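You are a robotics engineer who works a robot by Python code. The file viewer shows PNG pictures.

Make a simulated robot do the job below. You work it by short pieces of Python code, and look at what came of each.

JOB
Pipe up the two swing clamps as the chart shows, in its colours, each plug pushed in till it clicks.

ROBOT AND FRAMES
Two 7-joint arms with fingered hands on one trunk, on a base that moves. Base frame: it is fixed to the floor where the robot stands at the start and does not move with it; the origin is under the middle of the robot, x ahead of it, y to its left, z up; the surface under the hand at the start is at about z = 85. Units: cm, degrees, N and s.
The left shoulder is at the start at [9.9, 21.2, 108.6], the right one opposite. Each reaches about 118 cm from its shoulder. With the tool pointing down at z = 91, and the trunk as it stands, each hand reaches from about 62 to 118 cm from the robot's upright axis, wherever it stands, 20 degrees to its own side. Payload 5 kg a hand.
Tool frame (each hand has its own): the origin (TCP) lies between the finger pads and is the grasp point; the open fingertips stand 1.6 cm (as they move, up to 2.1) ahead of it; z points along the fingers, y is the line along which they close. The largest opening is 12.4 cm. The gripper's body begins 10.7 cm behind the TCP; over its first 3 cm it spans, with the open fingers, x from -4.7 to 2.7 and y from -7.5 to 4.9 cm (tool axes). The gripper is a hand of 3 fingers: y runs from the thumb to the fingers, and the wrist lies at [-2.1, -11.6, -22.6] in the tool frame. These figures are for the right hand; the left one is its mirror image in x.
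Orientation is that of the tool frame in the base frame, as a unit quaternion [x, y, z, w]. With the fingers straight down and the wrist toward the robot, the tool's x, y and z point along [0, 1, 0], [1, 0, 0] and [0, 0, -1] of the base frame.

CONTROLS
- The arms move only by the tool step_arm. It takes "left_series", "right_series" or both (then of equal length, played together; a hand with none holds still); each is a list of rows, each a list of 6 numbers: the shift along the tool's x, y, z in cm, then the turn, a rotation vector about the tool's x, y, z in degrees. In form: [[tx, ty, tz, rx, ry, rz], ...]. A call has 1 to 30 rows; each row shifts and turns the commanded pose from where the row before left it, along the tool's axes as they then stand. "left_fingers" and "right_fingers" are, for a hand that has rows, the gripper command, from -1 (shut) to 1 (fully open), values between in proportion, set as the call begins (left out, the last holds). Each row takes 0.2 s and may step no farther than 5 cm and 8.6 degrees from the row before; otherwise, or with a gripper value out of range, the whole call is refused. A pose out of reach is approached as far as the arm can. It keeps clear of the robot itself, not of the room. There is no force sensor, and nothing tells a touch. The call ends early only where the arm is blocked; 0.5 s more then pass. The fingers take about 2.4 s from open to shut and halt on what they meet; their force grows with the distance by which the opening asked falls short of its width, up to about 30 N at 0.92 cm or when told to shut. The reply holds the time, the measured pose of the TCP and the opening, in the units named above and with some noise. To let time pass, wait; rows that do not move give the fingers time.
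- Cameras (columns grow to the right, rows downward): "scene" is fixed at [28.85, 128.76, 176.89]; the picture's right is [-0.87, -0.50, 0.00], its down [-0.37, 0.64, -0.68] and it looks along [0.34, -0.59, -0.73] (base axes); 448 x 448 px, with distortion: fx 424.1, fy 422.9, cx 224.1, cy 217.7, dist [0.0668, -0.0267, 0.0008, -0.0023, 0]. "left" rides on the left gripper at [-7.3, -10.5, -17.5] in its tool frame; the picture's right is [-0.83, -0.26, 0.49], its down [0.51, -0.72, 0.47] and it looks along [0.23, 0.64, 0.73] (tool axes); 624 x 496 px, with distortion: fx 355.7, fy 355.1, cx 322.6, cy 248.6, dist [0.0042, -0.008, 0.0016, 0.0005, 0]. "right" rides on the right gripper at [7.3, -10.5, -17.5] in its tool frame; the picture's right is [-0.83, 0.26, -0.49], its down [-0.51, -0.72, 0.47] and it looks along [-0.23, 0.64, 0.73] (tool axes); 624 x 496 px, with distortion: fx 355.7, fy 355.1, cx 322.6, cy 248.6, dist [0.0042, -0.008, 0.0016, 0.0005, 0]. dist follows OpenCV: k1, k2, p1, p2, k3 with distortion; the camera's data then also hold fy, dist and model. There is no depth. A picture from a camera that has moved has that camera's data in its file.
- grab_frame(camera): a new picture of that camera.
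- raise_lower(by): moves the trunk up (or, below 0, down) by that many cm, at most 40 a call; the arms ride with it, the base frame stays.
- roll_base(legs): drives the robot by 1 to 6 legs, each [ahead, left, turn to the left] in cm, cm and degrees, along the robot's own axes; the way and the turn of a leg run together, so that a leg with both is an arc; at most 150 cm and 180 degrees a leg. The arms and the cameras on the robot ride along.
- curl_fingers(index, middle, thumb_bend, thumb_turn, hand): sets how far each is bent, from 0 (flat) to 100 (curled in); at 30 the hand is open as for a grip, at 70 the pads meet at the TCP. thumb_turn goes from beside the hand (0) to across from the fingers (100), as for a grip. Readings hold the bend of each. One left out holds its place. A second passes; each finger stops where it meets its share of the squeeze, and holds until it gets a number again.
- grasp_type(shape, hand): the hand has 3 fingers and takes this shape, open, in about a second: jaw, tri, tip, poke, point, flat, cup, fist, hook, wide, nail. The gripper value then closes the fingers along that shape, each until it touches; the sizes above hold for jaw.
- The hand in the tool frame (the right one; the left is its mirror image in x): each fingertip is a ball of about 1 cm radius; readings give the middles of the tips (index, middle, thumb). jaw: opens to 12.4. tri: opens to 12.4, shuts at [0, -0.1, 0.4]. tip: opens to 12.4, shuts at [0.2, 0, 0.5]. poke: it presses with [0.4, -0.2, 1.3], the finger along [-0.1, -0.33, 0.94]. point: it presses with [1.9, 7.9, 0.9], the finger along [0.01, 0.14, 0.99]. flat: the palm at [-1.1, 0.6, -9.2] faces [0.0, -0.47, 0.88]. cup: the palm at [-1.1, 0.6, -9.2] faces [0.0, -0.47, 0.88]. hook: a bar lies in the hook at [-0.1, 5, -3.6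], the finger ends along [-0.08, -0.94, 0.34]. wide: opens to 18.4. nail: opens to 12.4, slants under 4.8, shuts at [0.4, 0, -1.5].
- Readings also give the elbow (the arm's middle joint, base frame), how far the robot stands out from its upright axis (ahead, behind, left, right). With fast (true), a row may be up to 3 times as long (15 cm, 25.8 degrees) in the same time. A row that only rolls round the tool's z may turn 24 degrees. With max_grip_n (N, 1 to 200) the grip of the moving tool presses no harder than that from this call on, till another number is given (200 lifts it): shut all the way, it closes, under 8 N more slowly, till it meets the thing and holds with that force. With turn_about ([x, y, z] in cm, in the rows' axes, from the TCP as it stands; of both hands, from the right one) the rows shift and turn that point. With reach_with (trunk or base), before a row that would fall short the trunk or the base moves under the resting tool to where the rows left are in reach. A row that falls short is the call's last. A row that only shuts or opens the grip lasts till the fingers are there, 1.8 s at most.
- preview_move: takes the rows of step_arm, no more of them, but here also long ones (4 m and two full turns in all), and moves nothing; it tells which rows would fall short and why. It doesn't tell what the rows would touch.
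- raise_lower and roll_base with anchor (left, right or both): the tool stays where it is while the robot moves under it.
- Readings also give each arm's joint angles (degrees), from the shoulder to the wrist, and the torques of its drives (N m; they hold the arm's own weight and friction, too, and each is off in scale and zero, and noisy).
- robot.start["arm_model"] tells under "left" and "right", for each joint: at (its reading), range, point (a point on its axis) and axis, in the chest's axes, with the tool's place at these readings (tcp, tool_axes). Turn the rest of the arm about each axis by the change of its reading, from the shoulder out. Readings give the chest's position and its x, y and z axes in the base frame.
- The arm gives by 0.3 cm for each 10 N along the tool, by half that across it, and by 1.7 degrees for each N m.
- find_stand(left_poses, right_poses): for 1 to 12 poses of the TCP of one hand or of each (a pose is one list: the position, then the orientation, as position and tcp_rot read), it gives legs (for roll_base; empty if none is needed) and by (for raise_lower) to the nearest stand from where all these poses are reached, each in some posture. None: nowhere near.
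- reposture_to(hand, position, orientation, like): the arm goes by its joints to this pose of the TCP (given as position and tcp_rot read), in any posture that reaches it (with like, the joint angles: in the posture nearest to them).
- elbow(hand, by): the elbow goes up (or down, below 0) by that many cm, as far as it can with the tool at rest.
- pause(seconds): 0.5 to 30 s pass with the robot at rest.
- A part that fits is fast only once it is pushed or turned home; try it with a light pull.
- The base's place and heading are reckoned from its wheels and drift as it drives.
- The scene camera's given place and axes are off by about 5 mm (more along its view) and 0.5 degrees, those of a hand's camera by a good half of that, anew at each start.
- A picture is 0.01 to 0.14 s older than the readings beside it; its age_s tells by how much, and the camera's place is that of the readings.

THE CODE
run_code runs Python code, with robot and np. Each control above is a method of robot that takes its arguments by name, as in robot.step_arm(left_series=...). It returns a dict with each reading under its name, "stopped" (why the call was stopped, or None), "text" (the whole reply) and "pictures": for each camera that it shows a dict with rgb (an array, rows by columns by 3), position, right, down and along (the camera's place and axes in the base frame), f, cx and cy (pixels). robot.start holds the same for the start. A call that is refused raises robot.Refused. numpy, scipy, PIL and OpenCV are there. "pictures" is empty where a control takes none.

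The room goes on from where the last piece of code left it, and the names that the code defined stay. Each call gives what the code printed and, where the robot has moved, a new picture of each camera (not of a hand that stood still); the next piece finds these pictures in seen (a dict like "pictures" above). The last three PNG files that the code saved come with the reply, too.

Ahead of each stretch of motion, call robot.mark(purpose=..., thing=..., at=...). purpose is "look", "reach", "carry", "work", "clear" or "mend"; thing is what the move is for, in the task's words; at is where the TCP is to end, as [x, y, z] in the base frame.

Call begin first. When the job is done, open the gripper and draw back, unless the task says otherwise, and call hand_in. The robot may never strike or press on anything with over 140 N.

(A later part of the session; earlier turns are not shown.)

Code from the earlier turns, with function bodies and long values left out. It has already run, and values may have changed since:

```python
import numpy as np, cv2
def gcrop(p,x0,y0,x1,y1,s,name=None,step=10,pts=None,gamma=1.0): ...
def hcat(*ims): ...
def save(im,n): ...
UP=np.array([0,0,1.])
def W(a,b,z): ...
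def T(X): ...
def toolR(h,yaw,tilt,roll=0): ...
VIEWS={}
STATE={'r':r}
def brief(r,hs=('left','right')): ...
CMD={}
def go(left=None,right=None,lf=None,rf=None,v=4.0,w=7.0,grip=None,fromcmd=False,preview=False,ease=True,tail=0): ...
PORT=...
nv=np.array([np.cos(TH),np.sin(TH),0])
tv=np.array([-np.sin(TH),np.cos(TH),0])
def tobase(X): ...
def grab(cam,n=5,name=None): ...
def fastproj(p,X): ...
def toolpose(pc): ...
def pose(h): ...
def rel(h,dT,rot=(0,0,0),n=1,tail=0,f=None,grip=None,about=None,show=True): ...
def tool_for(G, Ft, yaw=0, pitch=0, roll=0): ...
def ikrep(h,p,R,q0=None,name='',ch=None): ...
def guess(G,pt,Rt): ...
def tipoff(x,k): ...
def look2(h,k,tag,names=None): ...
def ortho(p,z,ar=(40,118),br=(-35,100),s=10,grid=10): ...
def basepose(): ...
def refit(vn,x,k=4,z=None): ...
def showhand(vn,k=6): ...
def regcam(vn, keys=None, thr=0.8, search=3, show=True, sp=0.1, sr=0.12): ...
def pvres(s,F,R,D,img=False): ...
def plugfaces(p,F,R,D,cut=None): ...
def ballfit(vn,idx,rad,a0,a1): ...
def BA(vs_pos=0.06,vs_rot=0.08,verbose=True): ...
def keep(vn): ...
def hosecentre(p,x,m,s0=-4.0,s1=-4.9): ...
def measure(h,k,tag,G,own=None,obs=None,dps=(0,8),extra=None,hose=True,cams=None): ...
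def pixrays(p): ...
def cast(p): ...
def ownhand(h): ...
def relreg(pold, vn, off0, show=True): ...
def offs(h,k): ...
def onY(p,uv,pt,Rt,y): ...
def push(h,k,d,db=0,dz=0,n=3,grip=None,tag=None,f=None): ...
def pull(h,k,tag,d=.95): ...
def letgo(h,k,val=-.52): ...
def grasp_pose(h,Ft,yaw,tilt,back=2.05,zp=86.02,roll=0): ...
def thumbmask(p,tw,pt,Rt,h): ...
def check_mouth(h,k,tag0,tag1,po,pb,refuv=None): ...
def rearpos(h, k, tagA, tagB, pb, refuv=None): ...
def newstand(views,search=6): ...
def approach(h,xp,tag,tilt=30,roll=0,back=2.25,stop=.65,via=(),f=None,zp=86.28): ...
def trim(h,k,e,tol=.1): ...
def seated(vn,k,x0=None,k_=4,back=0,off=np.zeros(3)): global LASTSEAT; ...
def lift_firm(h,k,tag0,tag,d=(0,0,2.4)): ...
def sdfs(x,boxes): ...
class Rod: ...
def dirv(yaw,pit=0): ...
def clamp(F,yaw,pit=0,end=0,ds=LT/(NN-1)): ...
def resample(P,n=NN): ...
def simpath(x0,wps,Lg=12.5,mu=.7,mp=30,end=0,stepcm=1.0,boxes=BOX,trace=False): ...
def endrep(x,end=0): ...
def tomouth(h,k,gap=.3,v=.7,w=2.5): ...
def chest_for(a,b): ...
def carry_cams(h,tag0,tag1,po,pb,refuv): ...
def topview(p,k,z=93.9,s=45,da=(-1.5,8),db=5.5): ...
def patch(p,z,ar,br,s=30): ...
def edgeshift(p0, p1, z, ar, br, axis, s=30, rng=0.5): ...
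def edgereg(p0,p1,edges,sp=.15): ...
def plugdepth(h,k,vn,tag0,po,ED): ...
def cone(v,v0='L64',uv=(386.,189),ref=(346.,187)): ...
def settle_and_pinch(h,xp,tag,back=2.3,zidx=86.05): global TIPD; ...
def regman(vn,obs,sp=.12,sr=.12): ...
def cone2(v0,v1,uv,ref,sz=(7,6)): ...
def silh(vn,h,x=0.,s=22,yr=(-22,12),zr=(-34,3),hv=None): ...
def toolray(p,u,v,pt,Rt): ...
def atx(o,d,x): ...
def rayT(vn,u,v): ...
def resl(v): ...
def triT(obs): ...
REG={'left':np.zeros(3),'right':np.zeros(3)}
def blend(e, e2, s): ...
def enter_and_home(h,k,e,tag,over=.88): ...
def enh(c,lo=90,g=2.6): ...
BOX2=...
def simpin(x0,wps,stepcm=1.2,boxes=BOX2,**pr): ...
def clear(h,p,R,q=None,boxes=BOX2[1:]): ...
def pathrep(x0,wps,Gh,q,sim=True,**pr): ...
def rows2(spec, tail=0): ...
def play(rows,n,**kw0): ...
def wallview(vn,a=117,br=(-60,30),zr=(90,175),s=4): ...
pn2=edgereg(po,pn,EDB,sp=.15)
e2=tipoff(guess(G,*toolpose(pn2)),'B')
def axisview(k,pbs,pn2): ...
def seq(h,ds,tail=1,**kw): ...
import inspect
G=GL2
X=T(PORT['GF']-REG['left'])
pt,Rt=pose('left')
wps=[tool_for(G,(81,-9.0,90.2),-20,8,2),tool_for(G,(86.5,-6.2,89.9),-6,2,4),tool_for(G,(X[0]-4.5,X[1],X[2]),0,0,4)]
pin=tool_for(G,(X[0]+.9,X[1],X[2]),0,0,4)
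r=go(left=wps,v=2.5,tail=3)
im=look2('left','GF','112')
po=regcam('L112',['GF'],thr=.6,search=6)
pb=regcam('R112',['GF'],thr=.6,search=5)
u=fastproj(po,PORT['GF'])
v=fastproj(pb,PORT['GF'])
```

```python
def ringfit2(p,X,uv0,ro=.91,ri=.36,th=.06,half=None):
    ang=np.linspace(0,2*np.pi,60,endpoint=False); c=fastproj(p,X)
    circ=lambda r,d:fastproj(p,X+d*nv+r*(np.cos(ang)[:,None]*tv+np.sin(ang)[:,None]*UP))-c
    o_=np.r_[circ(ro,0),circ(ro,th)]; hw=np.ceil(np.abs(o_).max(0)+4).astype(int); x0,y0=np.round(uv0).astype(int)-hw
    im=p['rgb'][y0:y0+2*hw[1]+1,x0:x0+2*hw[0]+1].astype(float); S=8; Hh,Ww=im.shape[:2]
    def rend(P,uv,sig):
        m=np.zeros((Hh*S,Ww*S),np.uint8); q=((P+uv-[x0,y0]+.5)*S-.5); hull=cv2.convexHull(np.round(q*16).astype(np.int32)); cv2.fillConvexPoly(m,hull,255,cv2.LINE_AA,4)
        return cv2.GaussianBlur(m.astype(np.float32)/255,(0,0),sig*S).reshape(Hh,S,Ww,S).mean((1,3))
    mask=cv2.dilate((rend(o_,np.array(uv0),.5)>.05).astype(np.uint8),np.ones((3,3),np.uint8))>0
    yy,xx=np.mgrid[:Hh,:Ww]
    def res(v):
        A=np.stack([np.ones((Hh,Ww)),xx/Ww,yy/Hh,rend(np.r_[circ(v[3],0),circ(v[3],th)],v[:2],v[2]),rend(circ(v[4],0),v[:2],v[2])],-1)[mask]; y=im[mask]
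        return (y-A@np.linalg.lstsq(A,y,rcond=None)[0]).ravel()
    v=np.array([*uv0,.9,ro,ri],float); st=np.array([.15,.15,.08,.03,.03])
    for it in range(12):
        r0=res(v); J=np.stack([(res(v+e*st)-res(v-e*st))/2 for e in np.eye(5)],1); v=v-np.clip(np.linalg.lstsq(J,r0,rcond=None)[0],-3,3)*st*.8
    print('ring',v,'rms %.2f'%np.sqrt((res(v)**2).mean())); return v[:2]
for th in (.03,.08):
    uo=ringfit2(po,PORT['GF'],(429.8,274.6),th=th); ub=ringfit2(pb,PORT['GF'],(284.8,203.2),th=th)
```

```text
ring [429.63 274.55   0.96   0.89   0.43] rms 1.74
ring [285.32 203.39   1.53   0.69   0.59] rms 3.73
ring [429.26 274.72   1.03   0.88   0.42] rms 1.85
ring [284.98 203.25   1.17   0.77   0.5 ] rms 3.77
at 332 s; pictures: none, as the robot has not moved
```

```python
po=regman('L112',{'GF':(429.45,274.65)}); pb=regman('R112',{'GF':(284.85,203.25)})
G0=G
G,x,im=measure('left','GF','112',G,cams=(po,pb)); save(im,'a.png'); print(G,T(REG['left']))
```

```text
L112 manual [0.03 0.25 0.17] [0.11 0.01 0.01]
R112 manual [-0.    0.05  0.11] [ 0.1  -0.    0.02]
   [89.84 -4.9  89.3   1.33 -3.14  2.32] obs rms 4.5 du -0.20 hose -0.01 TIP OFF [-3.06  0.44 -0.24] tips [-1.91  1.22  1.   -2.11 -1.62  0.95]
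   [89.84 -4.91 89.3   1.07 -2.76  2.31] obs rms 2.7 du -0.11 hose 0.03 TIP OFF [-3.05  0.43 -0.22] tips [-1.91  1.21  1.   -2.1  -1.63  0.96]
{'f': array([-2.21, -0.1 , -0.01]), 'R': array([[-0.97,  0.02, -0.25],
       [ 0.01,  1.  ,  0.03],
       [ 0.25,  0.02, -0.97]])} [0.03 0.28 0.19]
at 332 s; pictures: a.png
```

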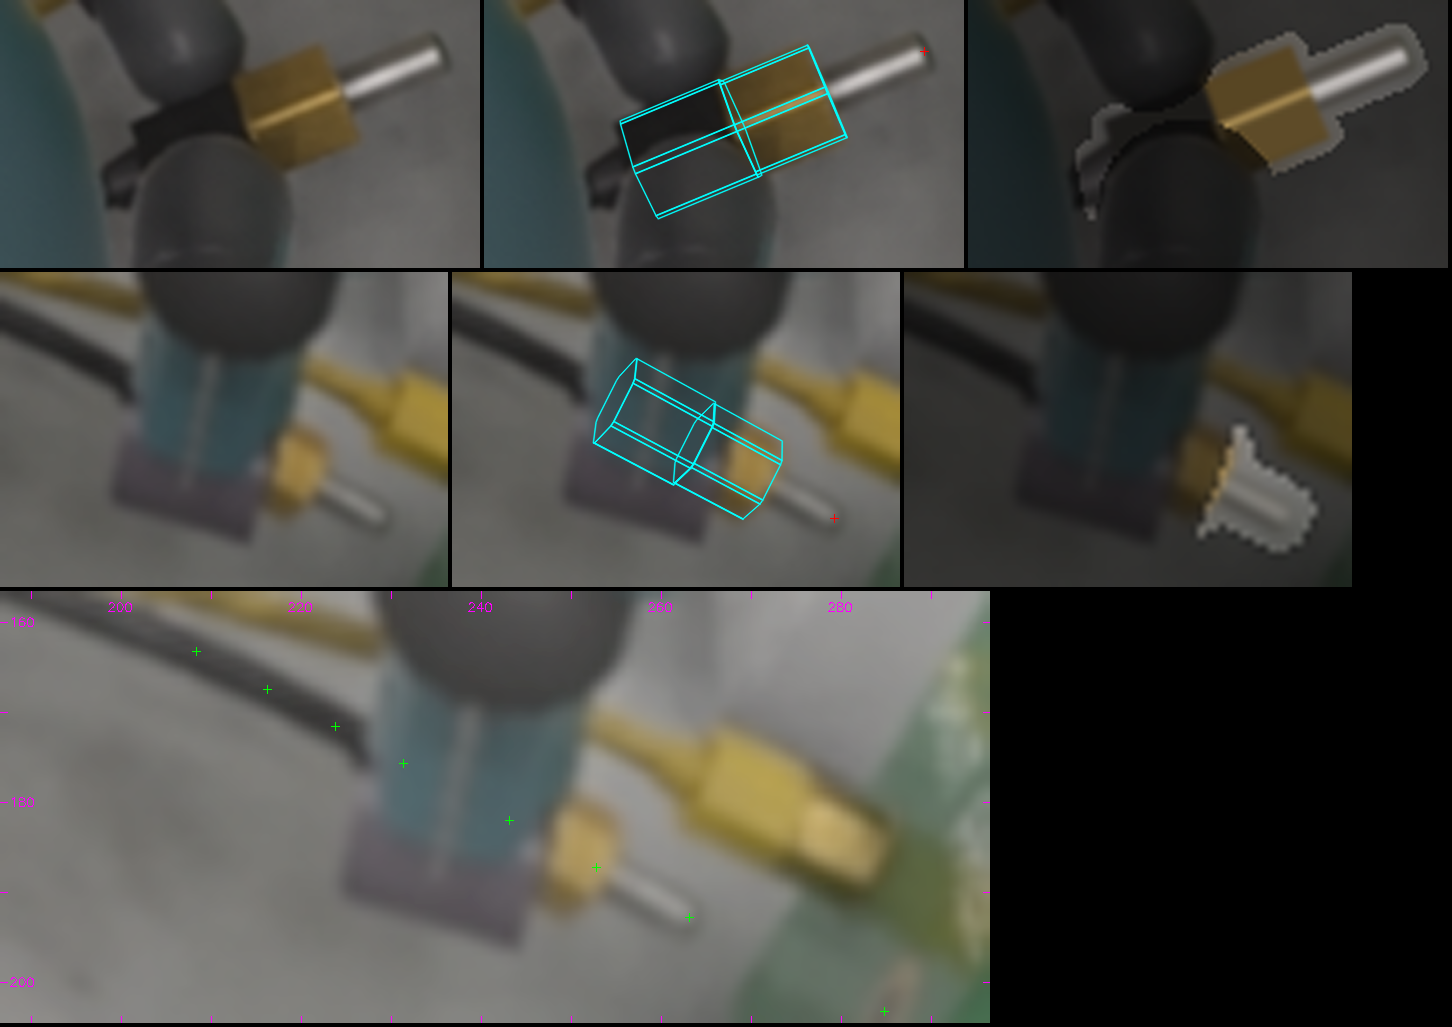

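```python
r=tomouth('left','GF',v=.8,gap=.4)
im0=look2('left','GF','113')
refuv=(291,253)
e,im=check_mouth('left','GF','112','113',po,pb,refuv=refuv); print(e)
save(im0,'a.png'); save(im,'b.png')
pn,pbs=carry_cams('left','112','113',po,pb,refuv)
save(hcat(topview(po,'GF',db=8),topview(pn,'GF',db=8)),'c.png')
```

```text
left 9 rows; off [ 0.02 -0.12 -0.02] [-0.07  0.08 -0.13]
predicted tip off [-0.38 -0.13 -0.02] [52.9, -1.4, -34.0, 72.0, -24.6, -112.7, 112.2] [38.41, -6.34, 3.49, 15.42, -1.68, 0.25, 0.2]
read pose: tip off [-0.38 -0.13 -0.02] angles [-0.13 -0.08] | side view px [-0.86 -0.28] ref [-0.04 -0.08] -> extra dz -0.02 (or db -0.04)
[-0.38 -0.13 -0.04]
at 334 s; pictures: scene, left, a.png, b.png, c.png
```

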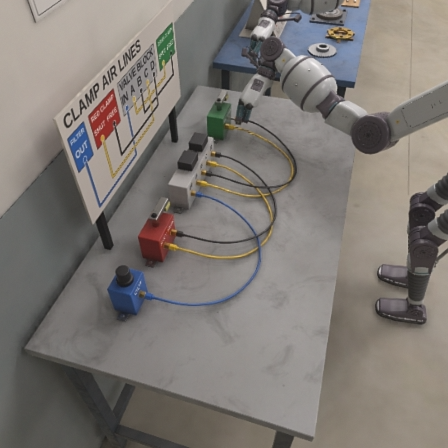

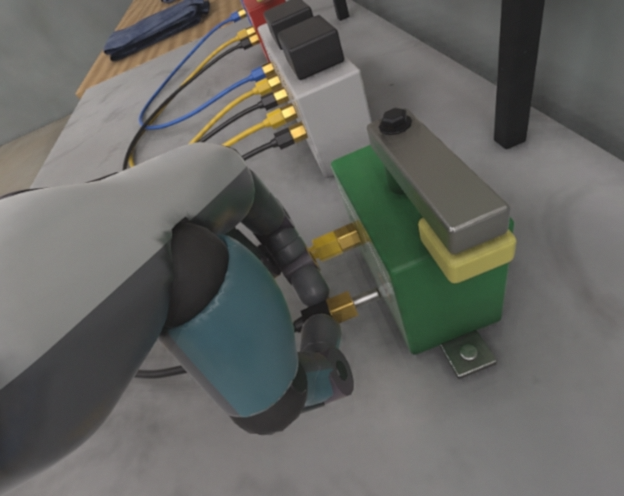

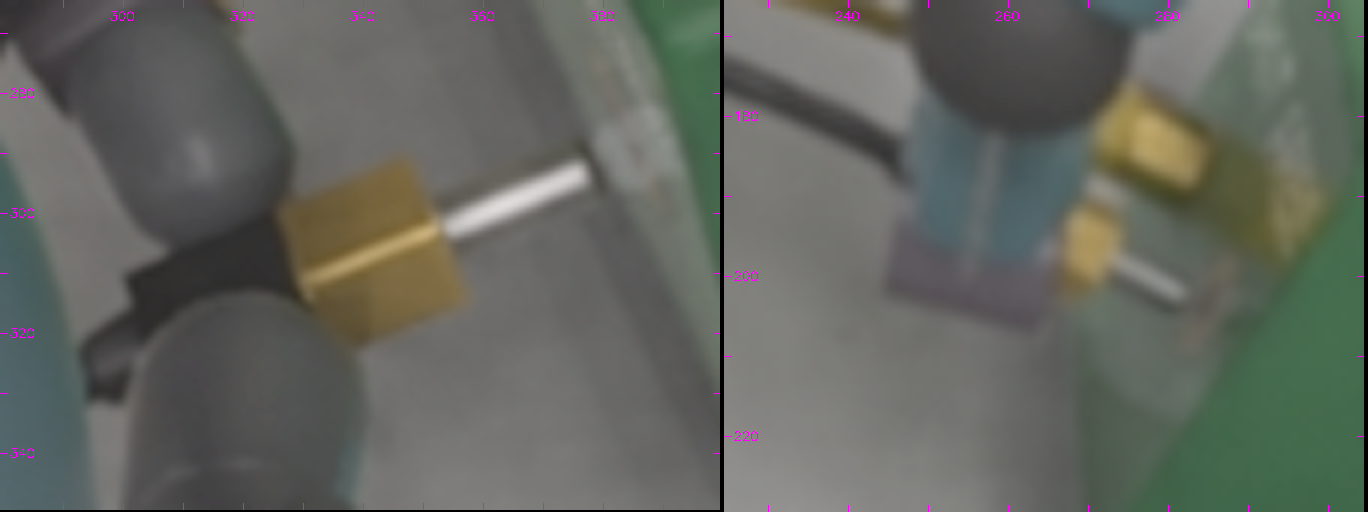

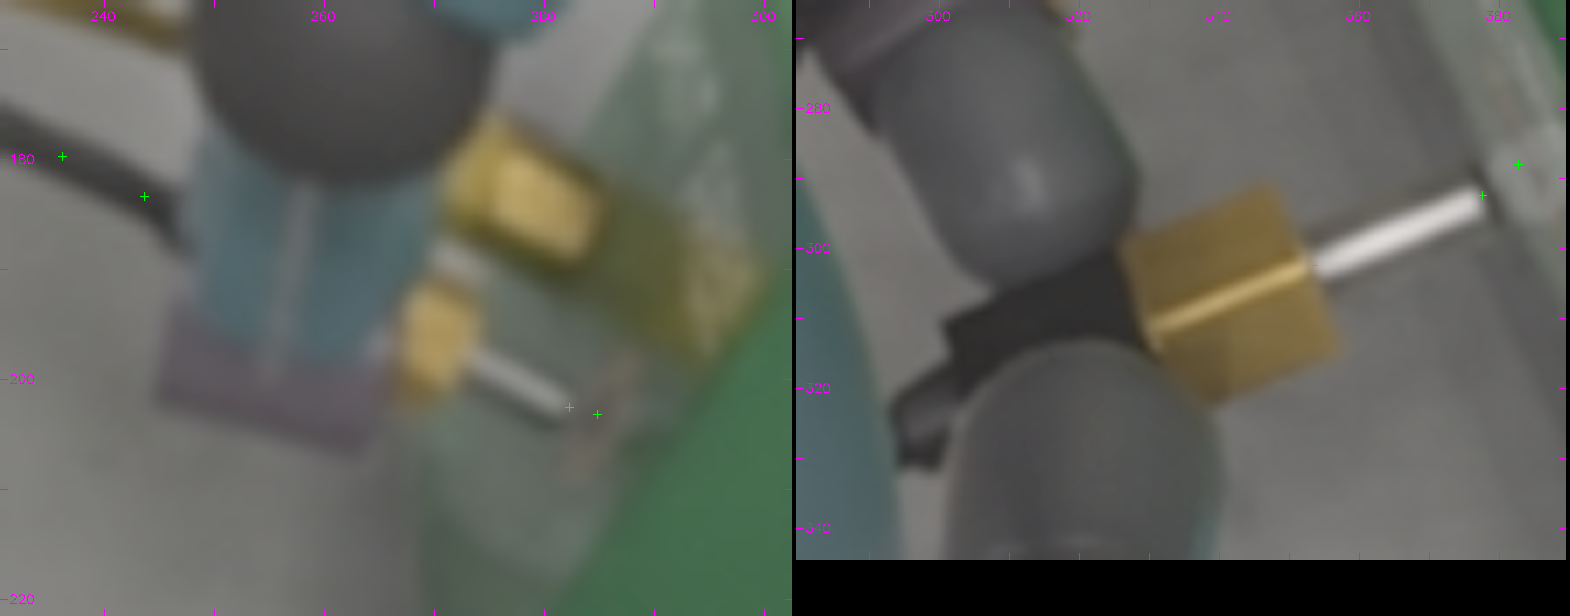

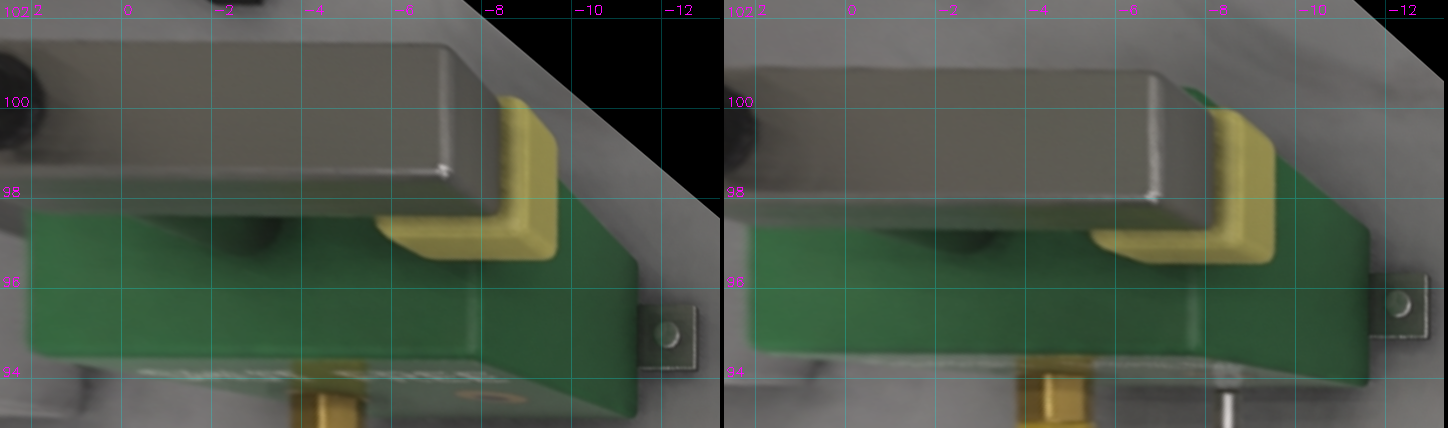

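```python
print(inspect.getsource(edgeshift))
save(hcat(ortho(po,85.3,ar=(93,101),br=(-12,-5),s=60,grid=1),ortho(pn,85.3,ar=(93,101),br=(-12,-5),s=60,grid=1)),'a.png')
EDG=[(93.8,(95.0,97.0),(1.5,2.8),'b'),(85.3,(96.7,98.0),(-10.8,-9.6),'b'),(93.8,(94.1,95.0),(-2.5,1.5),'a'),(85.3,(95.8,96.8),(-9.8,-8.5),'a')]
pn2=edgereg(po,pn,EDG)
pt,Rt=toolpose(pn2); e2=tipoff(guess(G,pt,Rt),'GF'); print('e',e,'e2',e2,'blend',blend(e,e2,1))
save(axisview('GF',pbs,pn2),'b.png')
```

```text
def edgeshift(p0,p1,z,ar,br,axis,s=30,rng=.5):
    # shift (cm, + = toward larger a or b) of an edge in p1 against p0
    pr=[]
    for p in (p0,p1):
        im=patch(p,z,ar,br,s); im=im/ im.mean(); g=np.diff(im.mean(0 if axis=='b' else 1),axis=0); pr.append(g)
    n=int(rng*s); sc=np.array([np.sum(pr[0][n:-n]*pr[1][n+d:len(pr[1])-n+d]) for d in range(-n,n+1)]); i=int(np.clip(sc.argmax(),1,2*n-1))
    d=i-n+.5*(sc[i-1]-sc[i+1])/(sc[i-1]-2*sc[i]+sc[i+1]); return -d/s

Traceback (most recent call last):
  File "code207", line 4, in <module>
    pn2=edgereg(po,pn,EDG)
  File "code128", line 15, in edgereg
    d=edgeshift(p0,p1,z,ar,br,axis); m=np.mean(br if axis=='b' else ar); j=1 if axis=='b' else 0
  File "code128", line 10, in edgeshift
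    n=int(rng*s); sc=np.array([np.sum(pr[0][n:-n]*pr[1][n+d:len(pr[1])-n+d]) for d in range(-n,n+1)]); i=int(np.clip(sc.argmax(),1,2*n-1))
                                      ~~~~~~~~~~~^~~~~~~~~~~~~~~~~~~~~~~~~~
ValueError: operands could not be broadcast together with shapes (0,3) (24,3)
at 334 s; pictures: a.png
```

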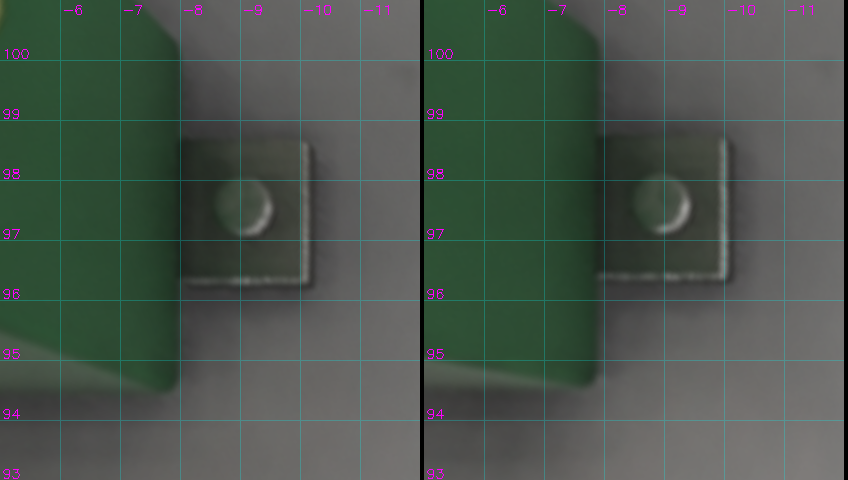

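```python
EDG=[(93.8,(95.0,97.0),(1.2,3.1),'b'),(85.3,(96.7,98.0),(-11.1,-9.3),'b'),(93.8,(93.6,95.5),(-2.5,1.5),'a'),(85.3,(95.4,97.2),(-9.8,-8.5),'a')]
pn2=edgereg(po,pn,EDG)
pt,Rt=toolpose(pn2); e2=tipoff(guess(G,pt,Rt),'GF'); print('e',e,'e2',e2,'blend',blend(e,e2,1))
save(axisview('GF',pbs,pn2),'b.png')
```

```text
edge shifts [0.08 0.09 0.08 0.07] camera change [-0.08 -0.09  0.  ] left [-0.    0.    0.01 -0.  ]
e [-0.38 -0.13 -0.04] e2 [-0.45 -0.21 -0.02] blend [-0.45 -0.23  0.  ]
at 334 s; pictures: b.png
```

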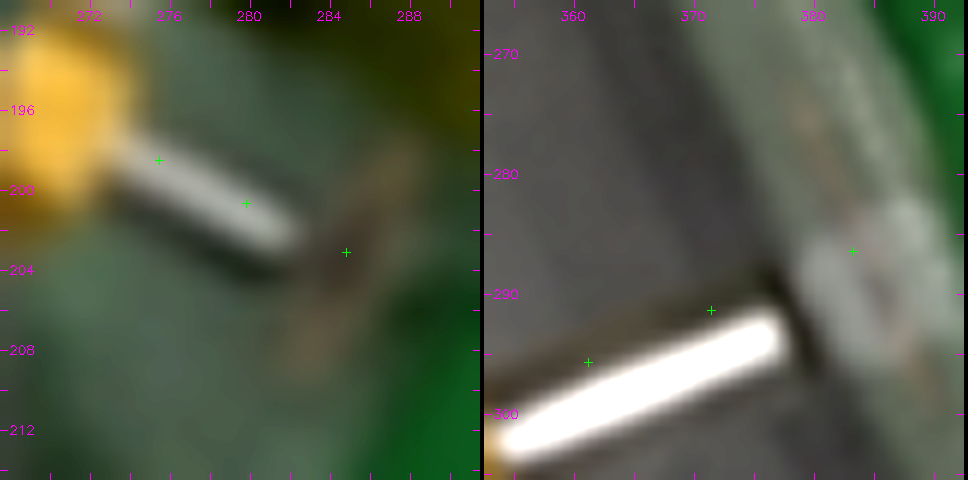

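```python
r=seq('left',[(.08,.22,0),(.12,0,0)],tail=2)
look2('left','GF','114')
e,im=check_mouth('left','GF','112','114',po,pb,refuv=refuv)
pn,pbs=carry_cams('left','112','114',po,pb,refuv); pn2=edgereg(po,pn,EDG)
pt,Rt=toolpose(pn2); e2=tipoff(guess(G,pt,Rt),'GF'); print('e',e,'e2',e2,'blend',blend(e,e2,1))
save(axisview('GF',pbs,pn2),'b.png')
```

```text
t 335.1 None moved [0.41 0.22 0.05] [39.14, -7.0, 3.6, 14.35, -1.67, 0.13, 0.22]
read pose: tip off [0.03 0.1  0.02] angles [-0.07 -0.1 ] | side view px [-2.   -0.79] ref [-0.09 -0.08] -> extra dz -0.02 (or db -0.05)
edge shifts [0.07 0.11 0.2  0.2 ] camera change [-0.2  -0.11  0.02] left [-0.    0.01  0.01  0.  ]
e [0.03 0.1  0.  ] e2 [-0.17 -0.01  0.04] blend [-0.17 -0.01  0.05]
at 335 s; pictures: scene, b.png
```

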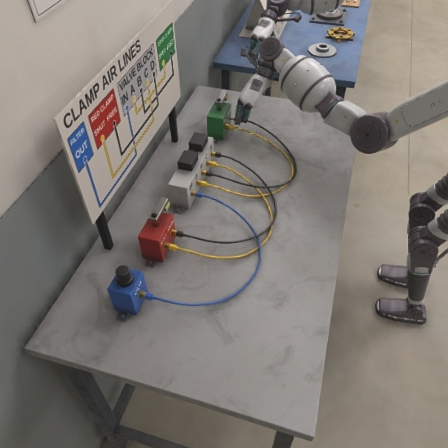

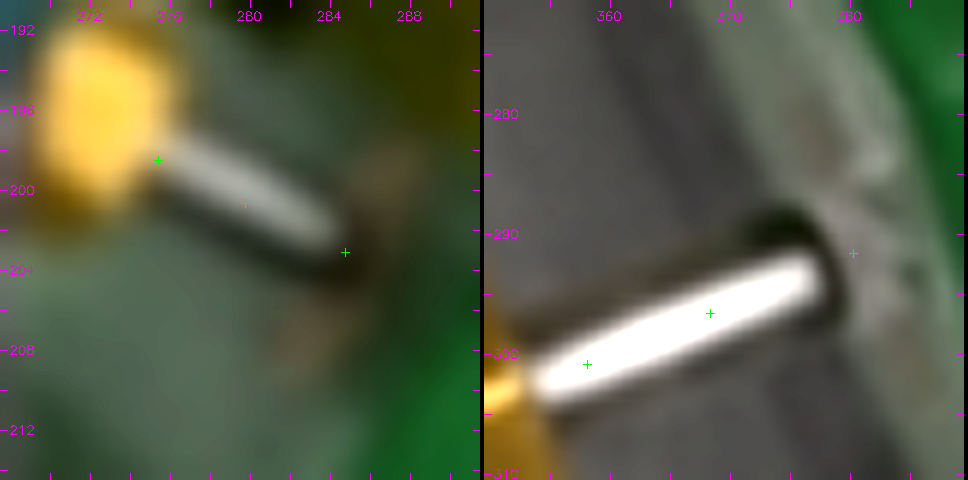

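```python
r=seq('left',[(.2,0,-.03),(.25,0,0),(.2,0,0)],tail=2)
im0=look2('left','GF','115')
EOFF=(-.2,-.11,.02)
x1,im=plugdepth('left','GF','L115','112',po,EDG)
save(im0,'a.png'); save(im,'b.png')
```

```text
t 336.1 None moved [ 0.45 -0.11 -0.07] [39.69, -6.5, 3.75, 15.52, -1.7, 0.63, 0.36]
edge shifts [-0.15 -0.13 -0.05 -0.07] camera change [0.06 0.12 0.02] left [ 0.   -0.    0.01 -0.01]
   L115 F - port [-1.25 -0.05  0.07] angles [ 1.85 -2.34  2.54] rms 5.9 tips [-1.83  1.31  0.87 -2.33 -1.54  0.77] tq [39.69, -6.5, 3.75, 15.52, -1.7, 0.63, 0.36]
at 336 s; pictures: scene, left, a.png, b.png
```

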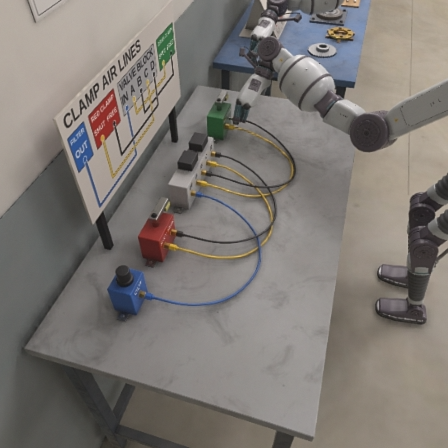

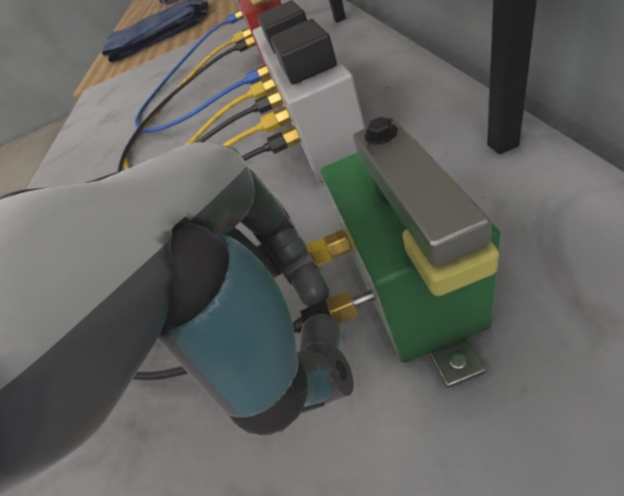

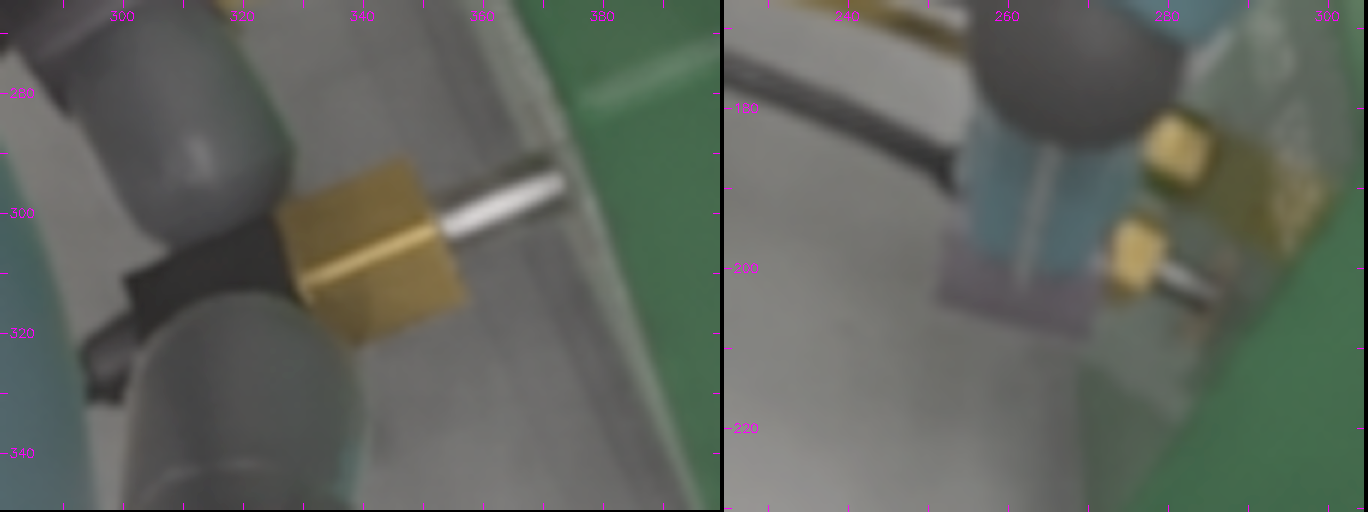

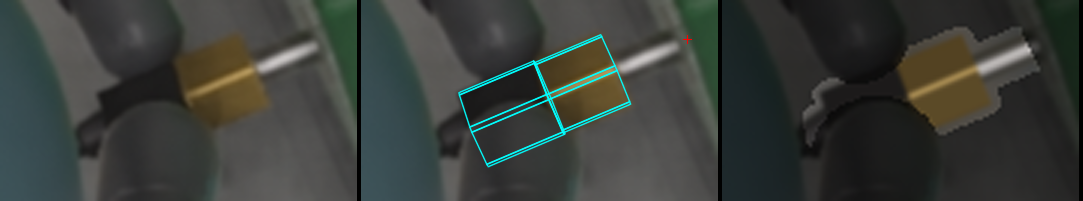

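```python
r=rel('left',(1.25+.9,0.03,-.03),n=8,tail=2,f=-1,grip=200); print(r['left_joint torques'],r['left_joint angles'])
im0=look2('left','GF','116')
EOFF=(-.3,0,0)
x2,im=plugdepth('left','GF','L116','112',po,EDG)
save(im0,'a.png'); save(im,'b.png')
```

```text
t 338.2 None moved [1.5  0.05 0.1 ] turn [-0.01 -0.09  0.1 ] now [92.71 -5.38 88.77] w 0.47 tips [-0.63, 1.21, -1.22] [-0.1, -1.61, -1.52]
[48.87, -4.31, 5.68, 16.08, -3.0, 5.16, 0.93] [57.0, -0.4, -37.1, 66.5, -19.4, -110.9, 115.3]
edge shifts [ 0.18  0.08 -0.24 -0.28] camera change [ 0.26 -0.06 -0.08] left [ 0.   -0.    0.02 -0.02]
   L116 F - port [-0.04 -0.02  0.02] angles [-0.43 -0.96  2.27] rms 3.7 tips [-1.39  1.26  0.8  -1.99 -1.56  0.75] tq [48.87, -4.31, 5.68, 16.08, -3.0, 5.16, 0.93]
at 338 s; pictures: scene, left, a.png, b.png
```

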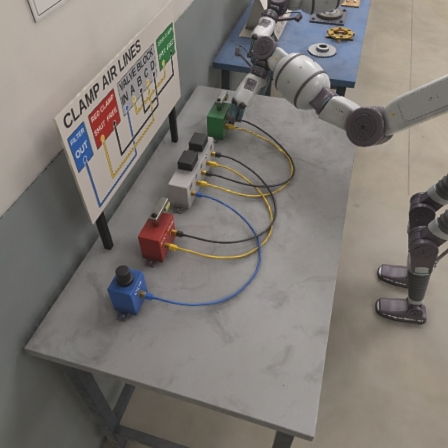

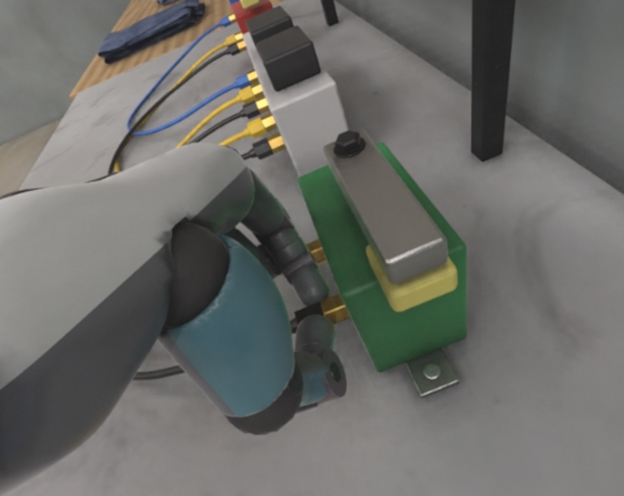

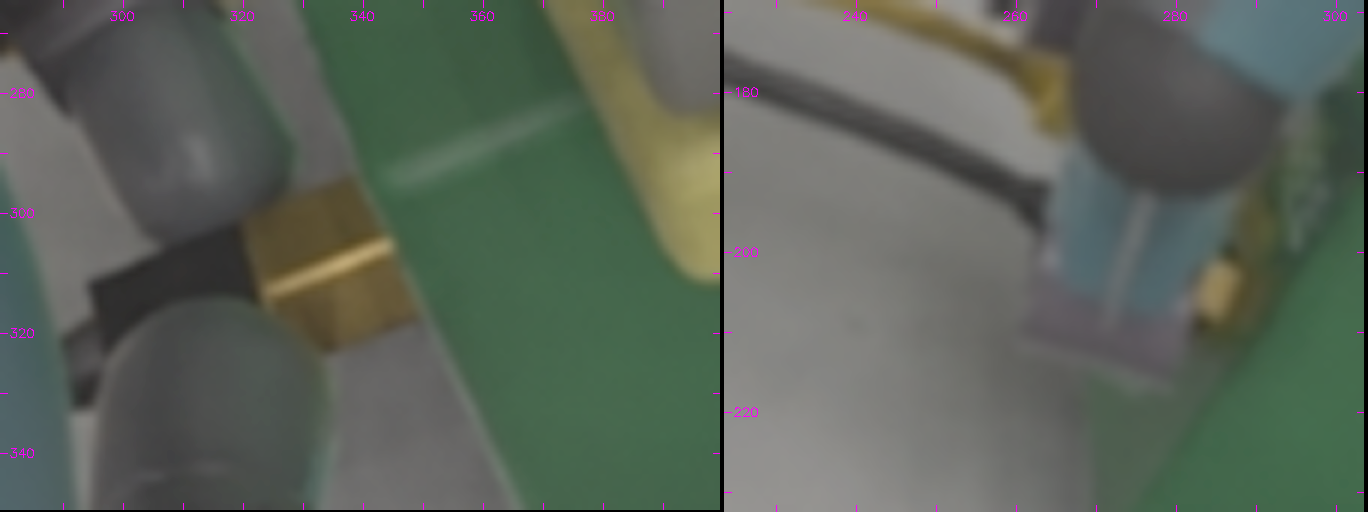

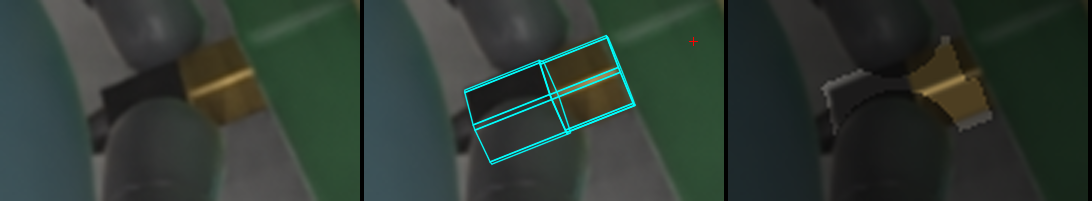

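```python
r=rel('left',(-1.12,0,0),n=4,tail=2); print(r['left_joint torques'])
im0=look2('left','GF','117')
EOFF=(0,-.05,0)
x3,im=plugdepth('left','GF','L117','112',po,EDG)
save(im0,'a.png'); save(im,'b.png')
```

```text
t 339.8 None moved [-0.08  0.04 -0.01] turn [ 0.14 -0.1  -0.08] now [92.63 -5.34 88.76] w 0.39 tips [-0.63, 1.21, -1.22] [-0.1, -1.56, -1.63]
[38.86, -5.85, 3.33, 14.73, -1.23, -1.32, -0.04]
edge shifts [0.24 0.08 0.19 0.17] camera change [-0.17 -0.04 -0.13] left [ 0.   -0.    0.02 -0.01]
   L117 F - port [-0.07 -0.05  0.04] angles [ 0.15 -0.36  2.12] rms 4.2 tips [-1.55  1.31  0.75 -2.21 -1.46  0.81] tq [38.86, -5.85, 3.33, 14.73, -1.23, -1.32, -0.04]
at 340 s; pictures: scene, right, a.png, b.png
```

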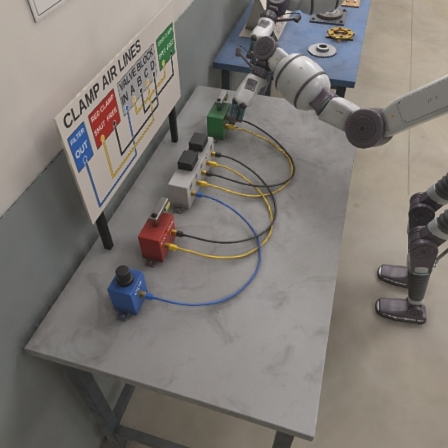

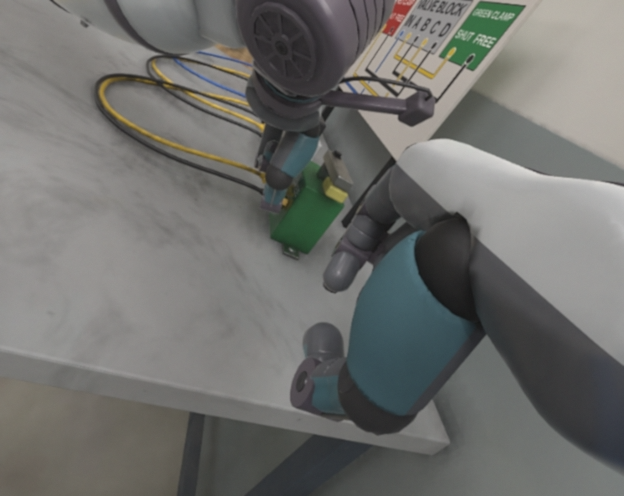

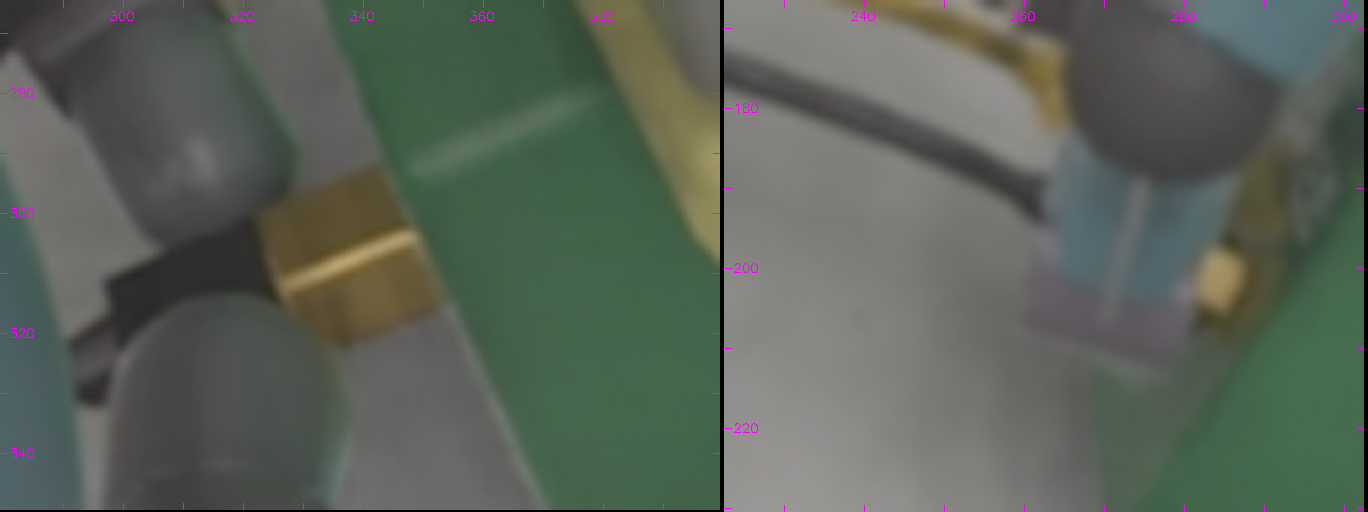

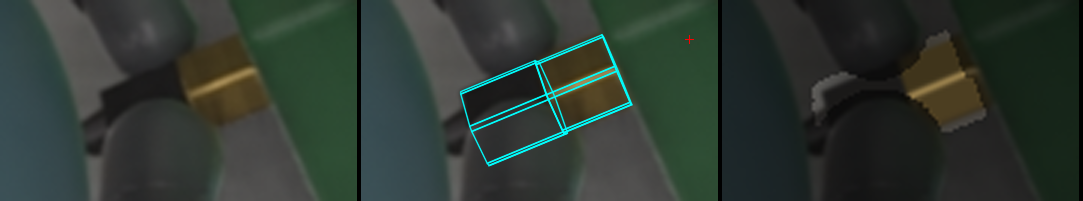

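```python
a=gcrop(VIEWS['L113'],200,0,330,170,6,gamma=.85); b=gcrop(VIEWS['L115'],200,0,330,170,6,gamma=.85)
save(hcat(a,b),'a.png')
save(gcrop(VIEWS['R108'],240,50,320,200,7,gamma=.85),'b.png')
# plan the retreat
pL=(W(74,-6,102),toolR('left',-35,35)); pR0,RR0=pose('right'); print(T(pR0),VIEWS['R117']['r']['right_gripper_width'])
p,R=pose('left')
wl=[(p+W(-.3,0,3.2),R),(p+W(-5,-.5,8),R),pL]
for w_ in wl: ikrep('left',*w_); print(clear('left',*w_))
pR=(pR0+W(-14,0,4),RR0); ikrep('right',*pR)
rr=go(left=wl,right=[pR],v=3,preview=True)
```

```text
[ 91.35 -32.08  96.04] 2.45
 [  52.  -10.  -20.   71.  -41. -108.  101.] err 0.0 marg 7 elbow [ 45.  -2. 101.] wrist [ 84. -18. 112.]
clear 0.6 (box 3, ball 5)
 [  47.  -14.  -16.   83.  -50. -112.   92.] err 0.0 marg 3 elbow [42. -5. 99.] wrist [ 80. -19. 117.]
clear 7.0 (box 3, ball 5)
 [ 26.   2. -23. 127. -24. -98.  80.] err 0.0 marg 17 elbow [27.  9. 89.] wrist [ 55.  -7. 119.]
clear 19.2 (box 6, ball 5)
 [ 60.  56. -53.  97. 115. -52. -60.] err 0.0 marg 47 elbow [ 36. -72. 117.] wrist [ 75. -51. 117.]
13 rows every row is in reach
left fingertips at the last pose, as now bent (base frame): [[73.2, 11.7, 103.3], [68.2, 12.1, 107.0], [71.7, 9.3, 103.3]]
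right fingertips at the last pose, as now bent (base frame): [[82.1, -12.7, 102.2], [83.7, -16.7, 105.2], [82.2, -16.9, 100.7]]
at 340 s; pictures: scene, a.png, b.png
```

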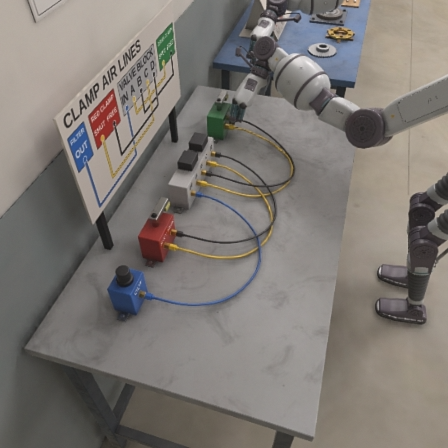

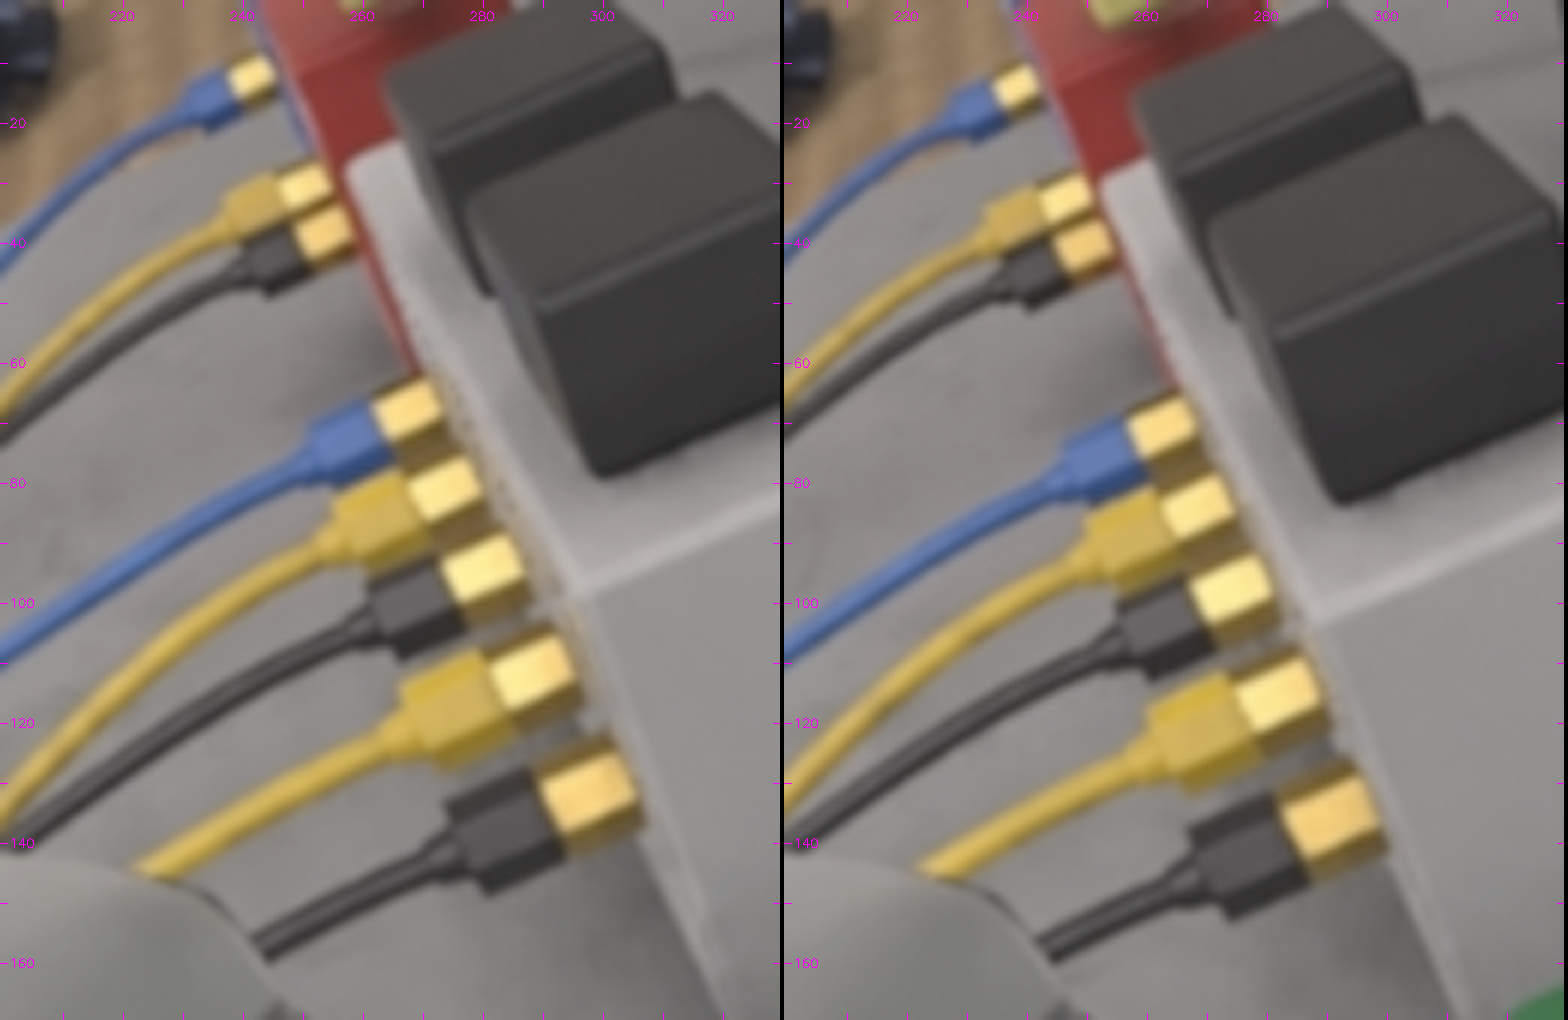

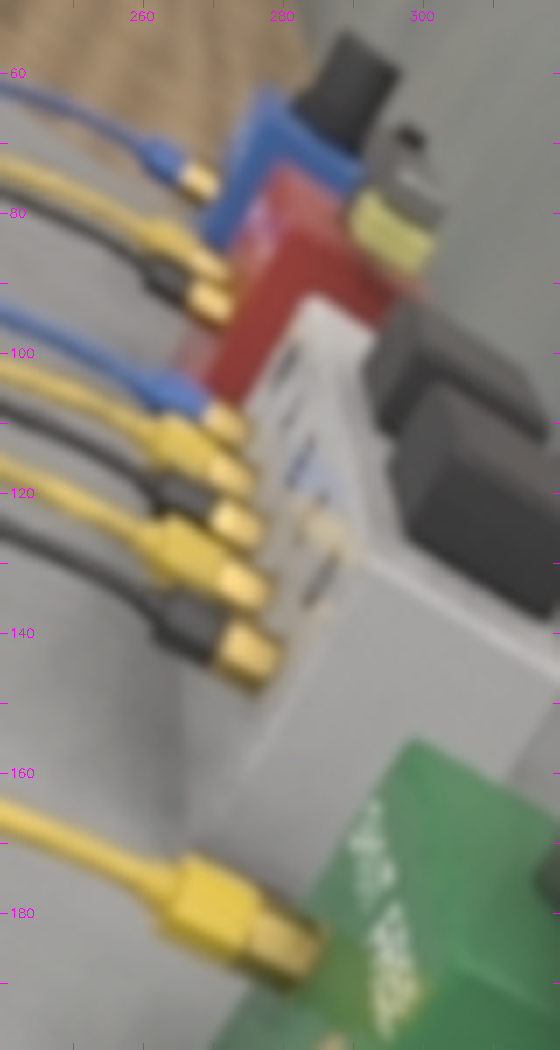

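```python
w0=letgo('left','GF',val=-.62)
p,R=pose('left')
robot.mark(purpose='clear',thing='both hands clear of the clamps and hoses',at=tobase(pL[0]))
rows,n=rows2({'left':([w0,(p+W(-5,-.5,8),R),pL],2.6,7,0),'right':([pR],2.2,7,5)},tail=2)
print(n,np.round(np.cumsum(np.linalg.norm(np.array(rows['left'])[:,:3],axis=1)),1))
cs=np.cumsum(np.linalg.norm(np.array(rows['left'])[:,:3],axis=1)); k=int(np.argmax(cs>5.0))+1
r=robot.step_arm(left_series=rows['left'][:k],right_series=rows['right'][:k]); STATE['r']=r; print(r['stopped'],T(pose('left')[0]))
if not r['stopped']:
    r=robot.step_arm(left_series=rows['left'][k:],right_series=rows['right'][k:],left_fingers=.6,right_fingers=.6); STATE['r']=r
CMD.clear(); brief(r,['left','right'])
grab('left',6,'L118'); grab('right',6,'R118'); grab('scene',6,'S118')
save(gcrop(VIEWS['S118'],90,70,330,330,4),'a.png')
```

```text
open 2.95
16 [ 0.8  2.6  5.   7.4  9.7 12.1 14.5 16.9 19.1 20.8 22.2 23.4 24.1 24.5 24.5 24.5]
None [89.6  -5.53 95.11]
t 345.4 stopped None base [12.86, -10.87, 12.8]
  left T [ 73.78  -7.23 102.03] w 10.23 tips [[-0.04, 5.87, 0.54], [1.2, -0.35, -5.76], [0.02, -6.15, 0.42]] q [28.4, 8.1, -26.6, 127.0, -19.6, -99.8, 85.9] elb [29. 13. 90.]
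  right T [ 76.91 -33.45  99.96] w 9.8 tips [[-0.04, 5.93, 0.47], [-1.22, -0.43, -5.7], [0.04, -6.02, 0.43]] q [77.4, 60.0, -77.5, 96.3, 129.6, -43.5, -68.0] elb [ 37. -75. 124.]
at 345 s; pictures: scene, right, left, a.png
```

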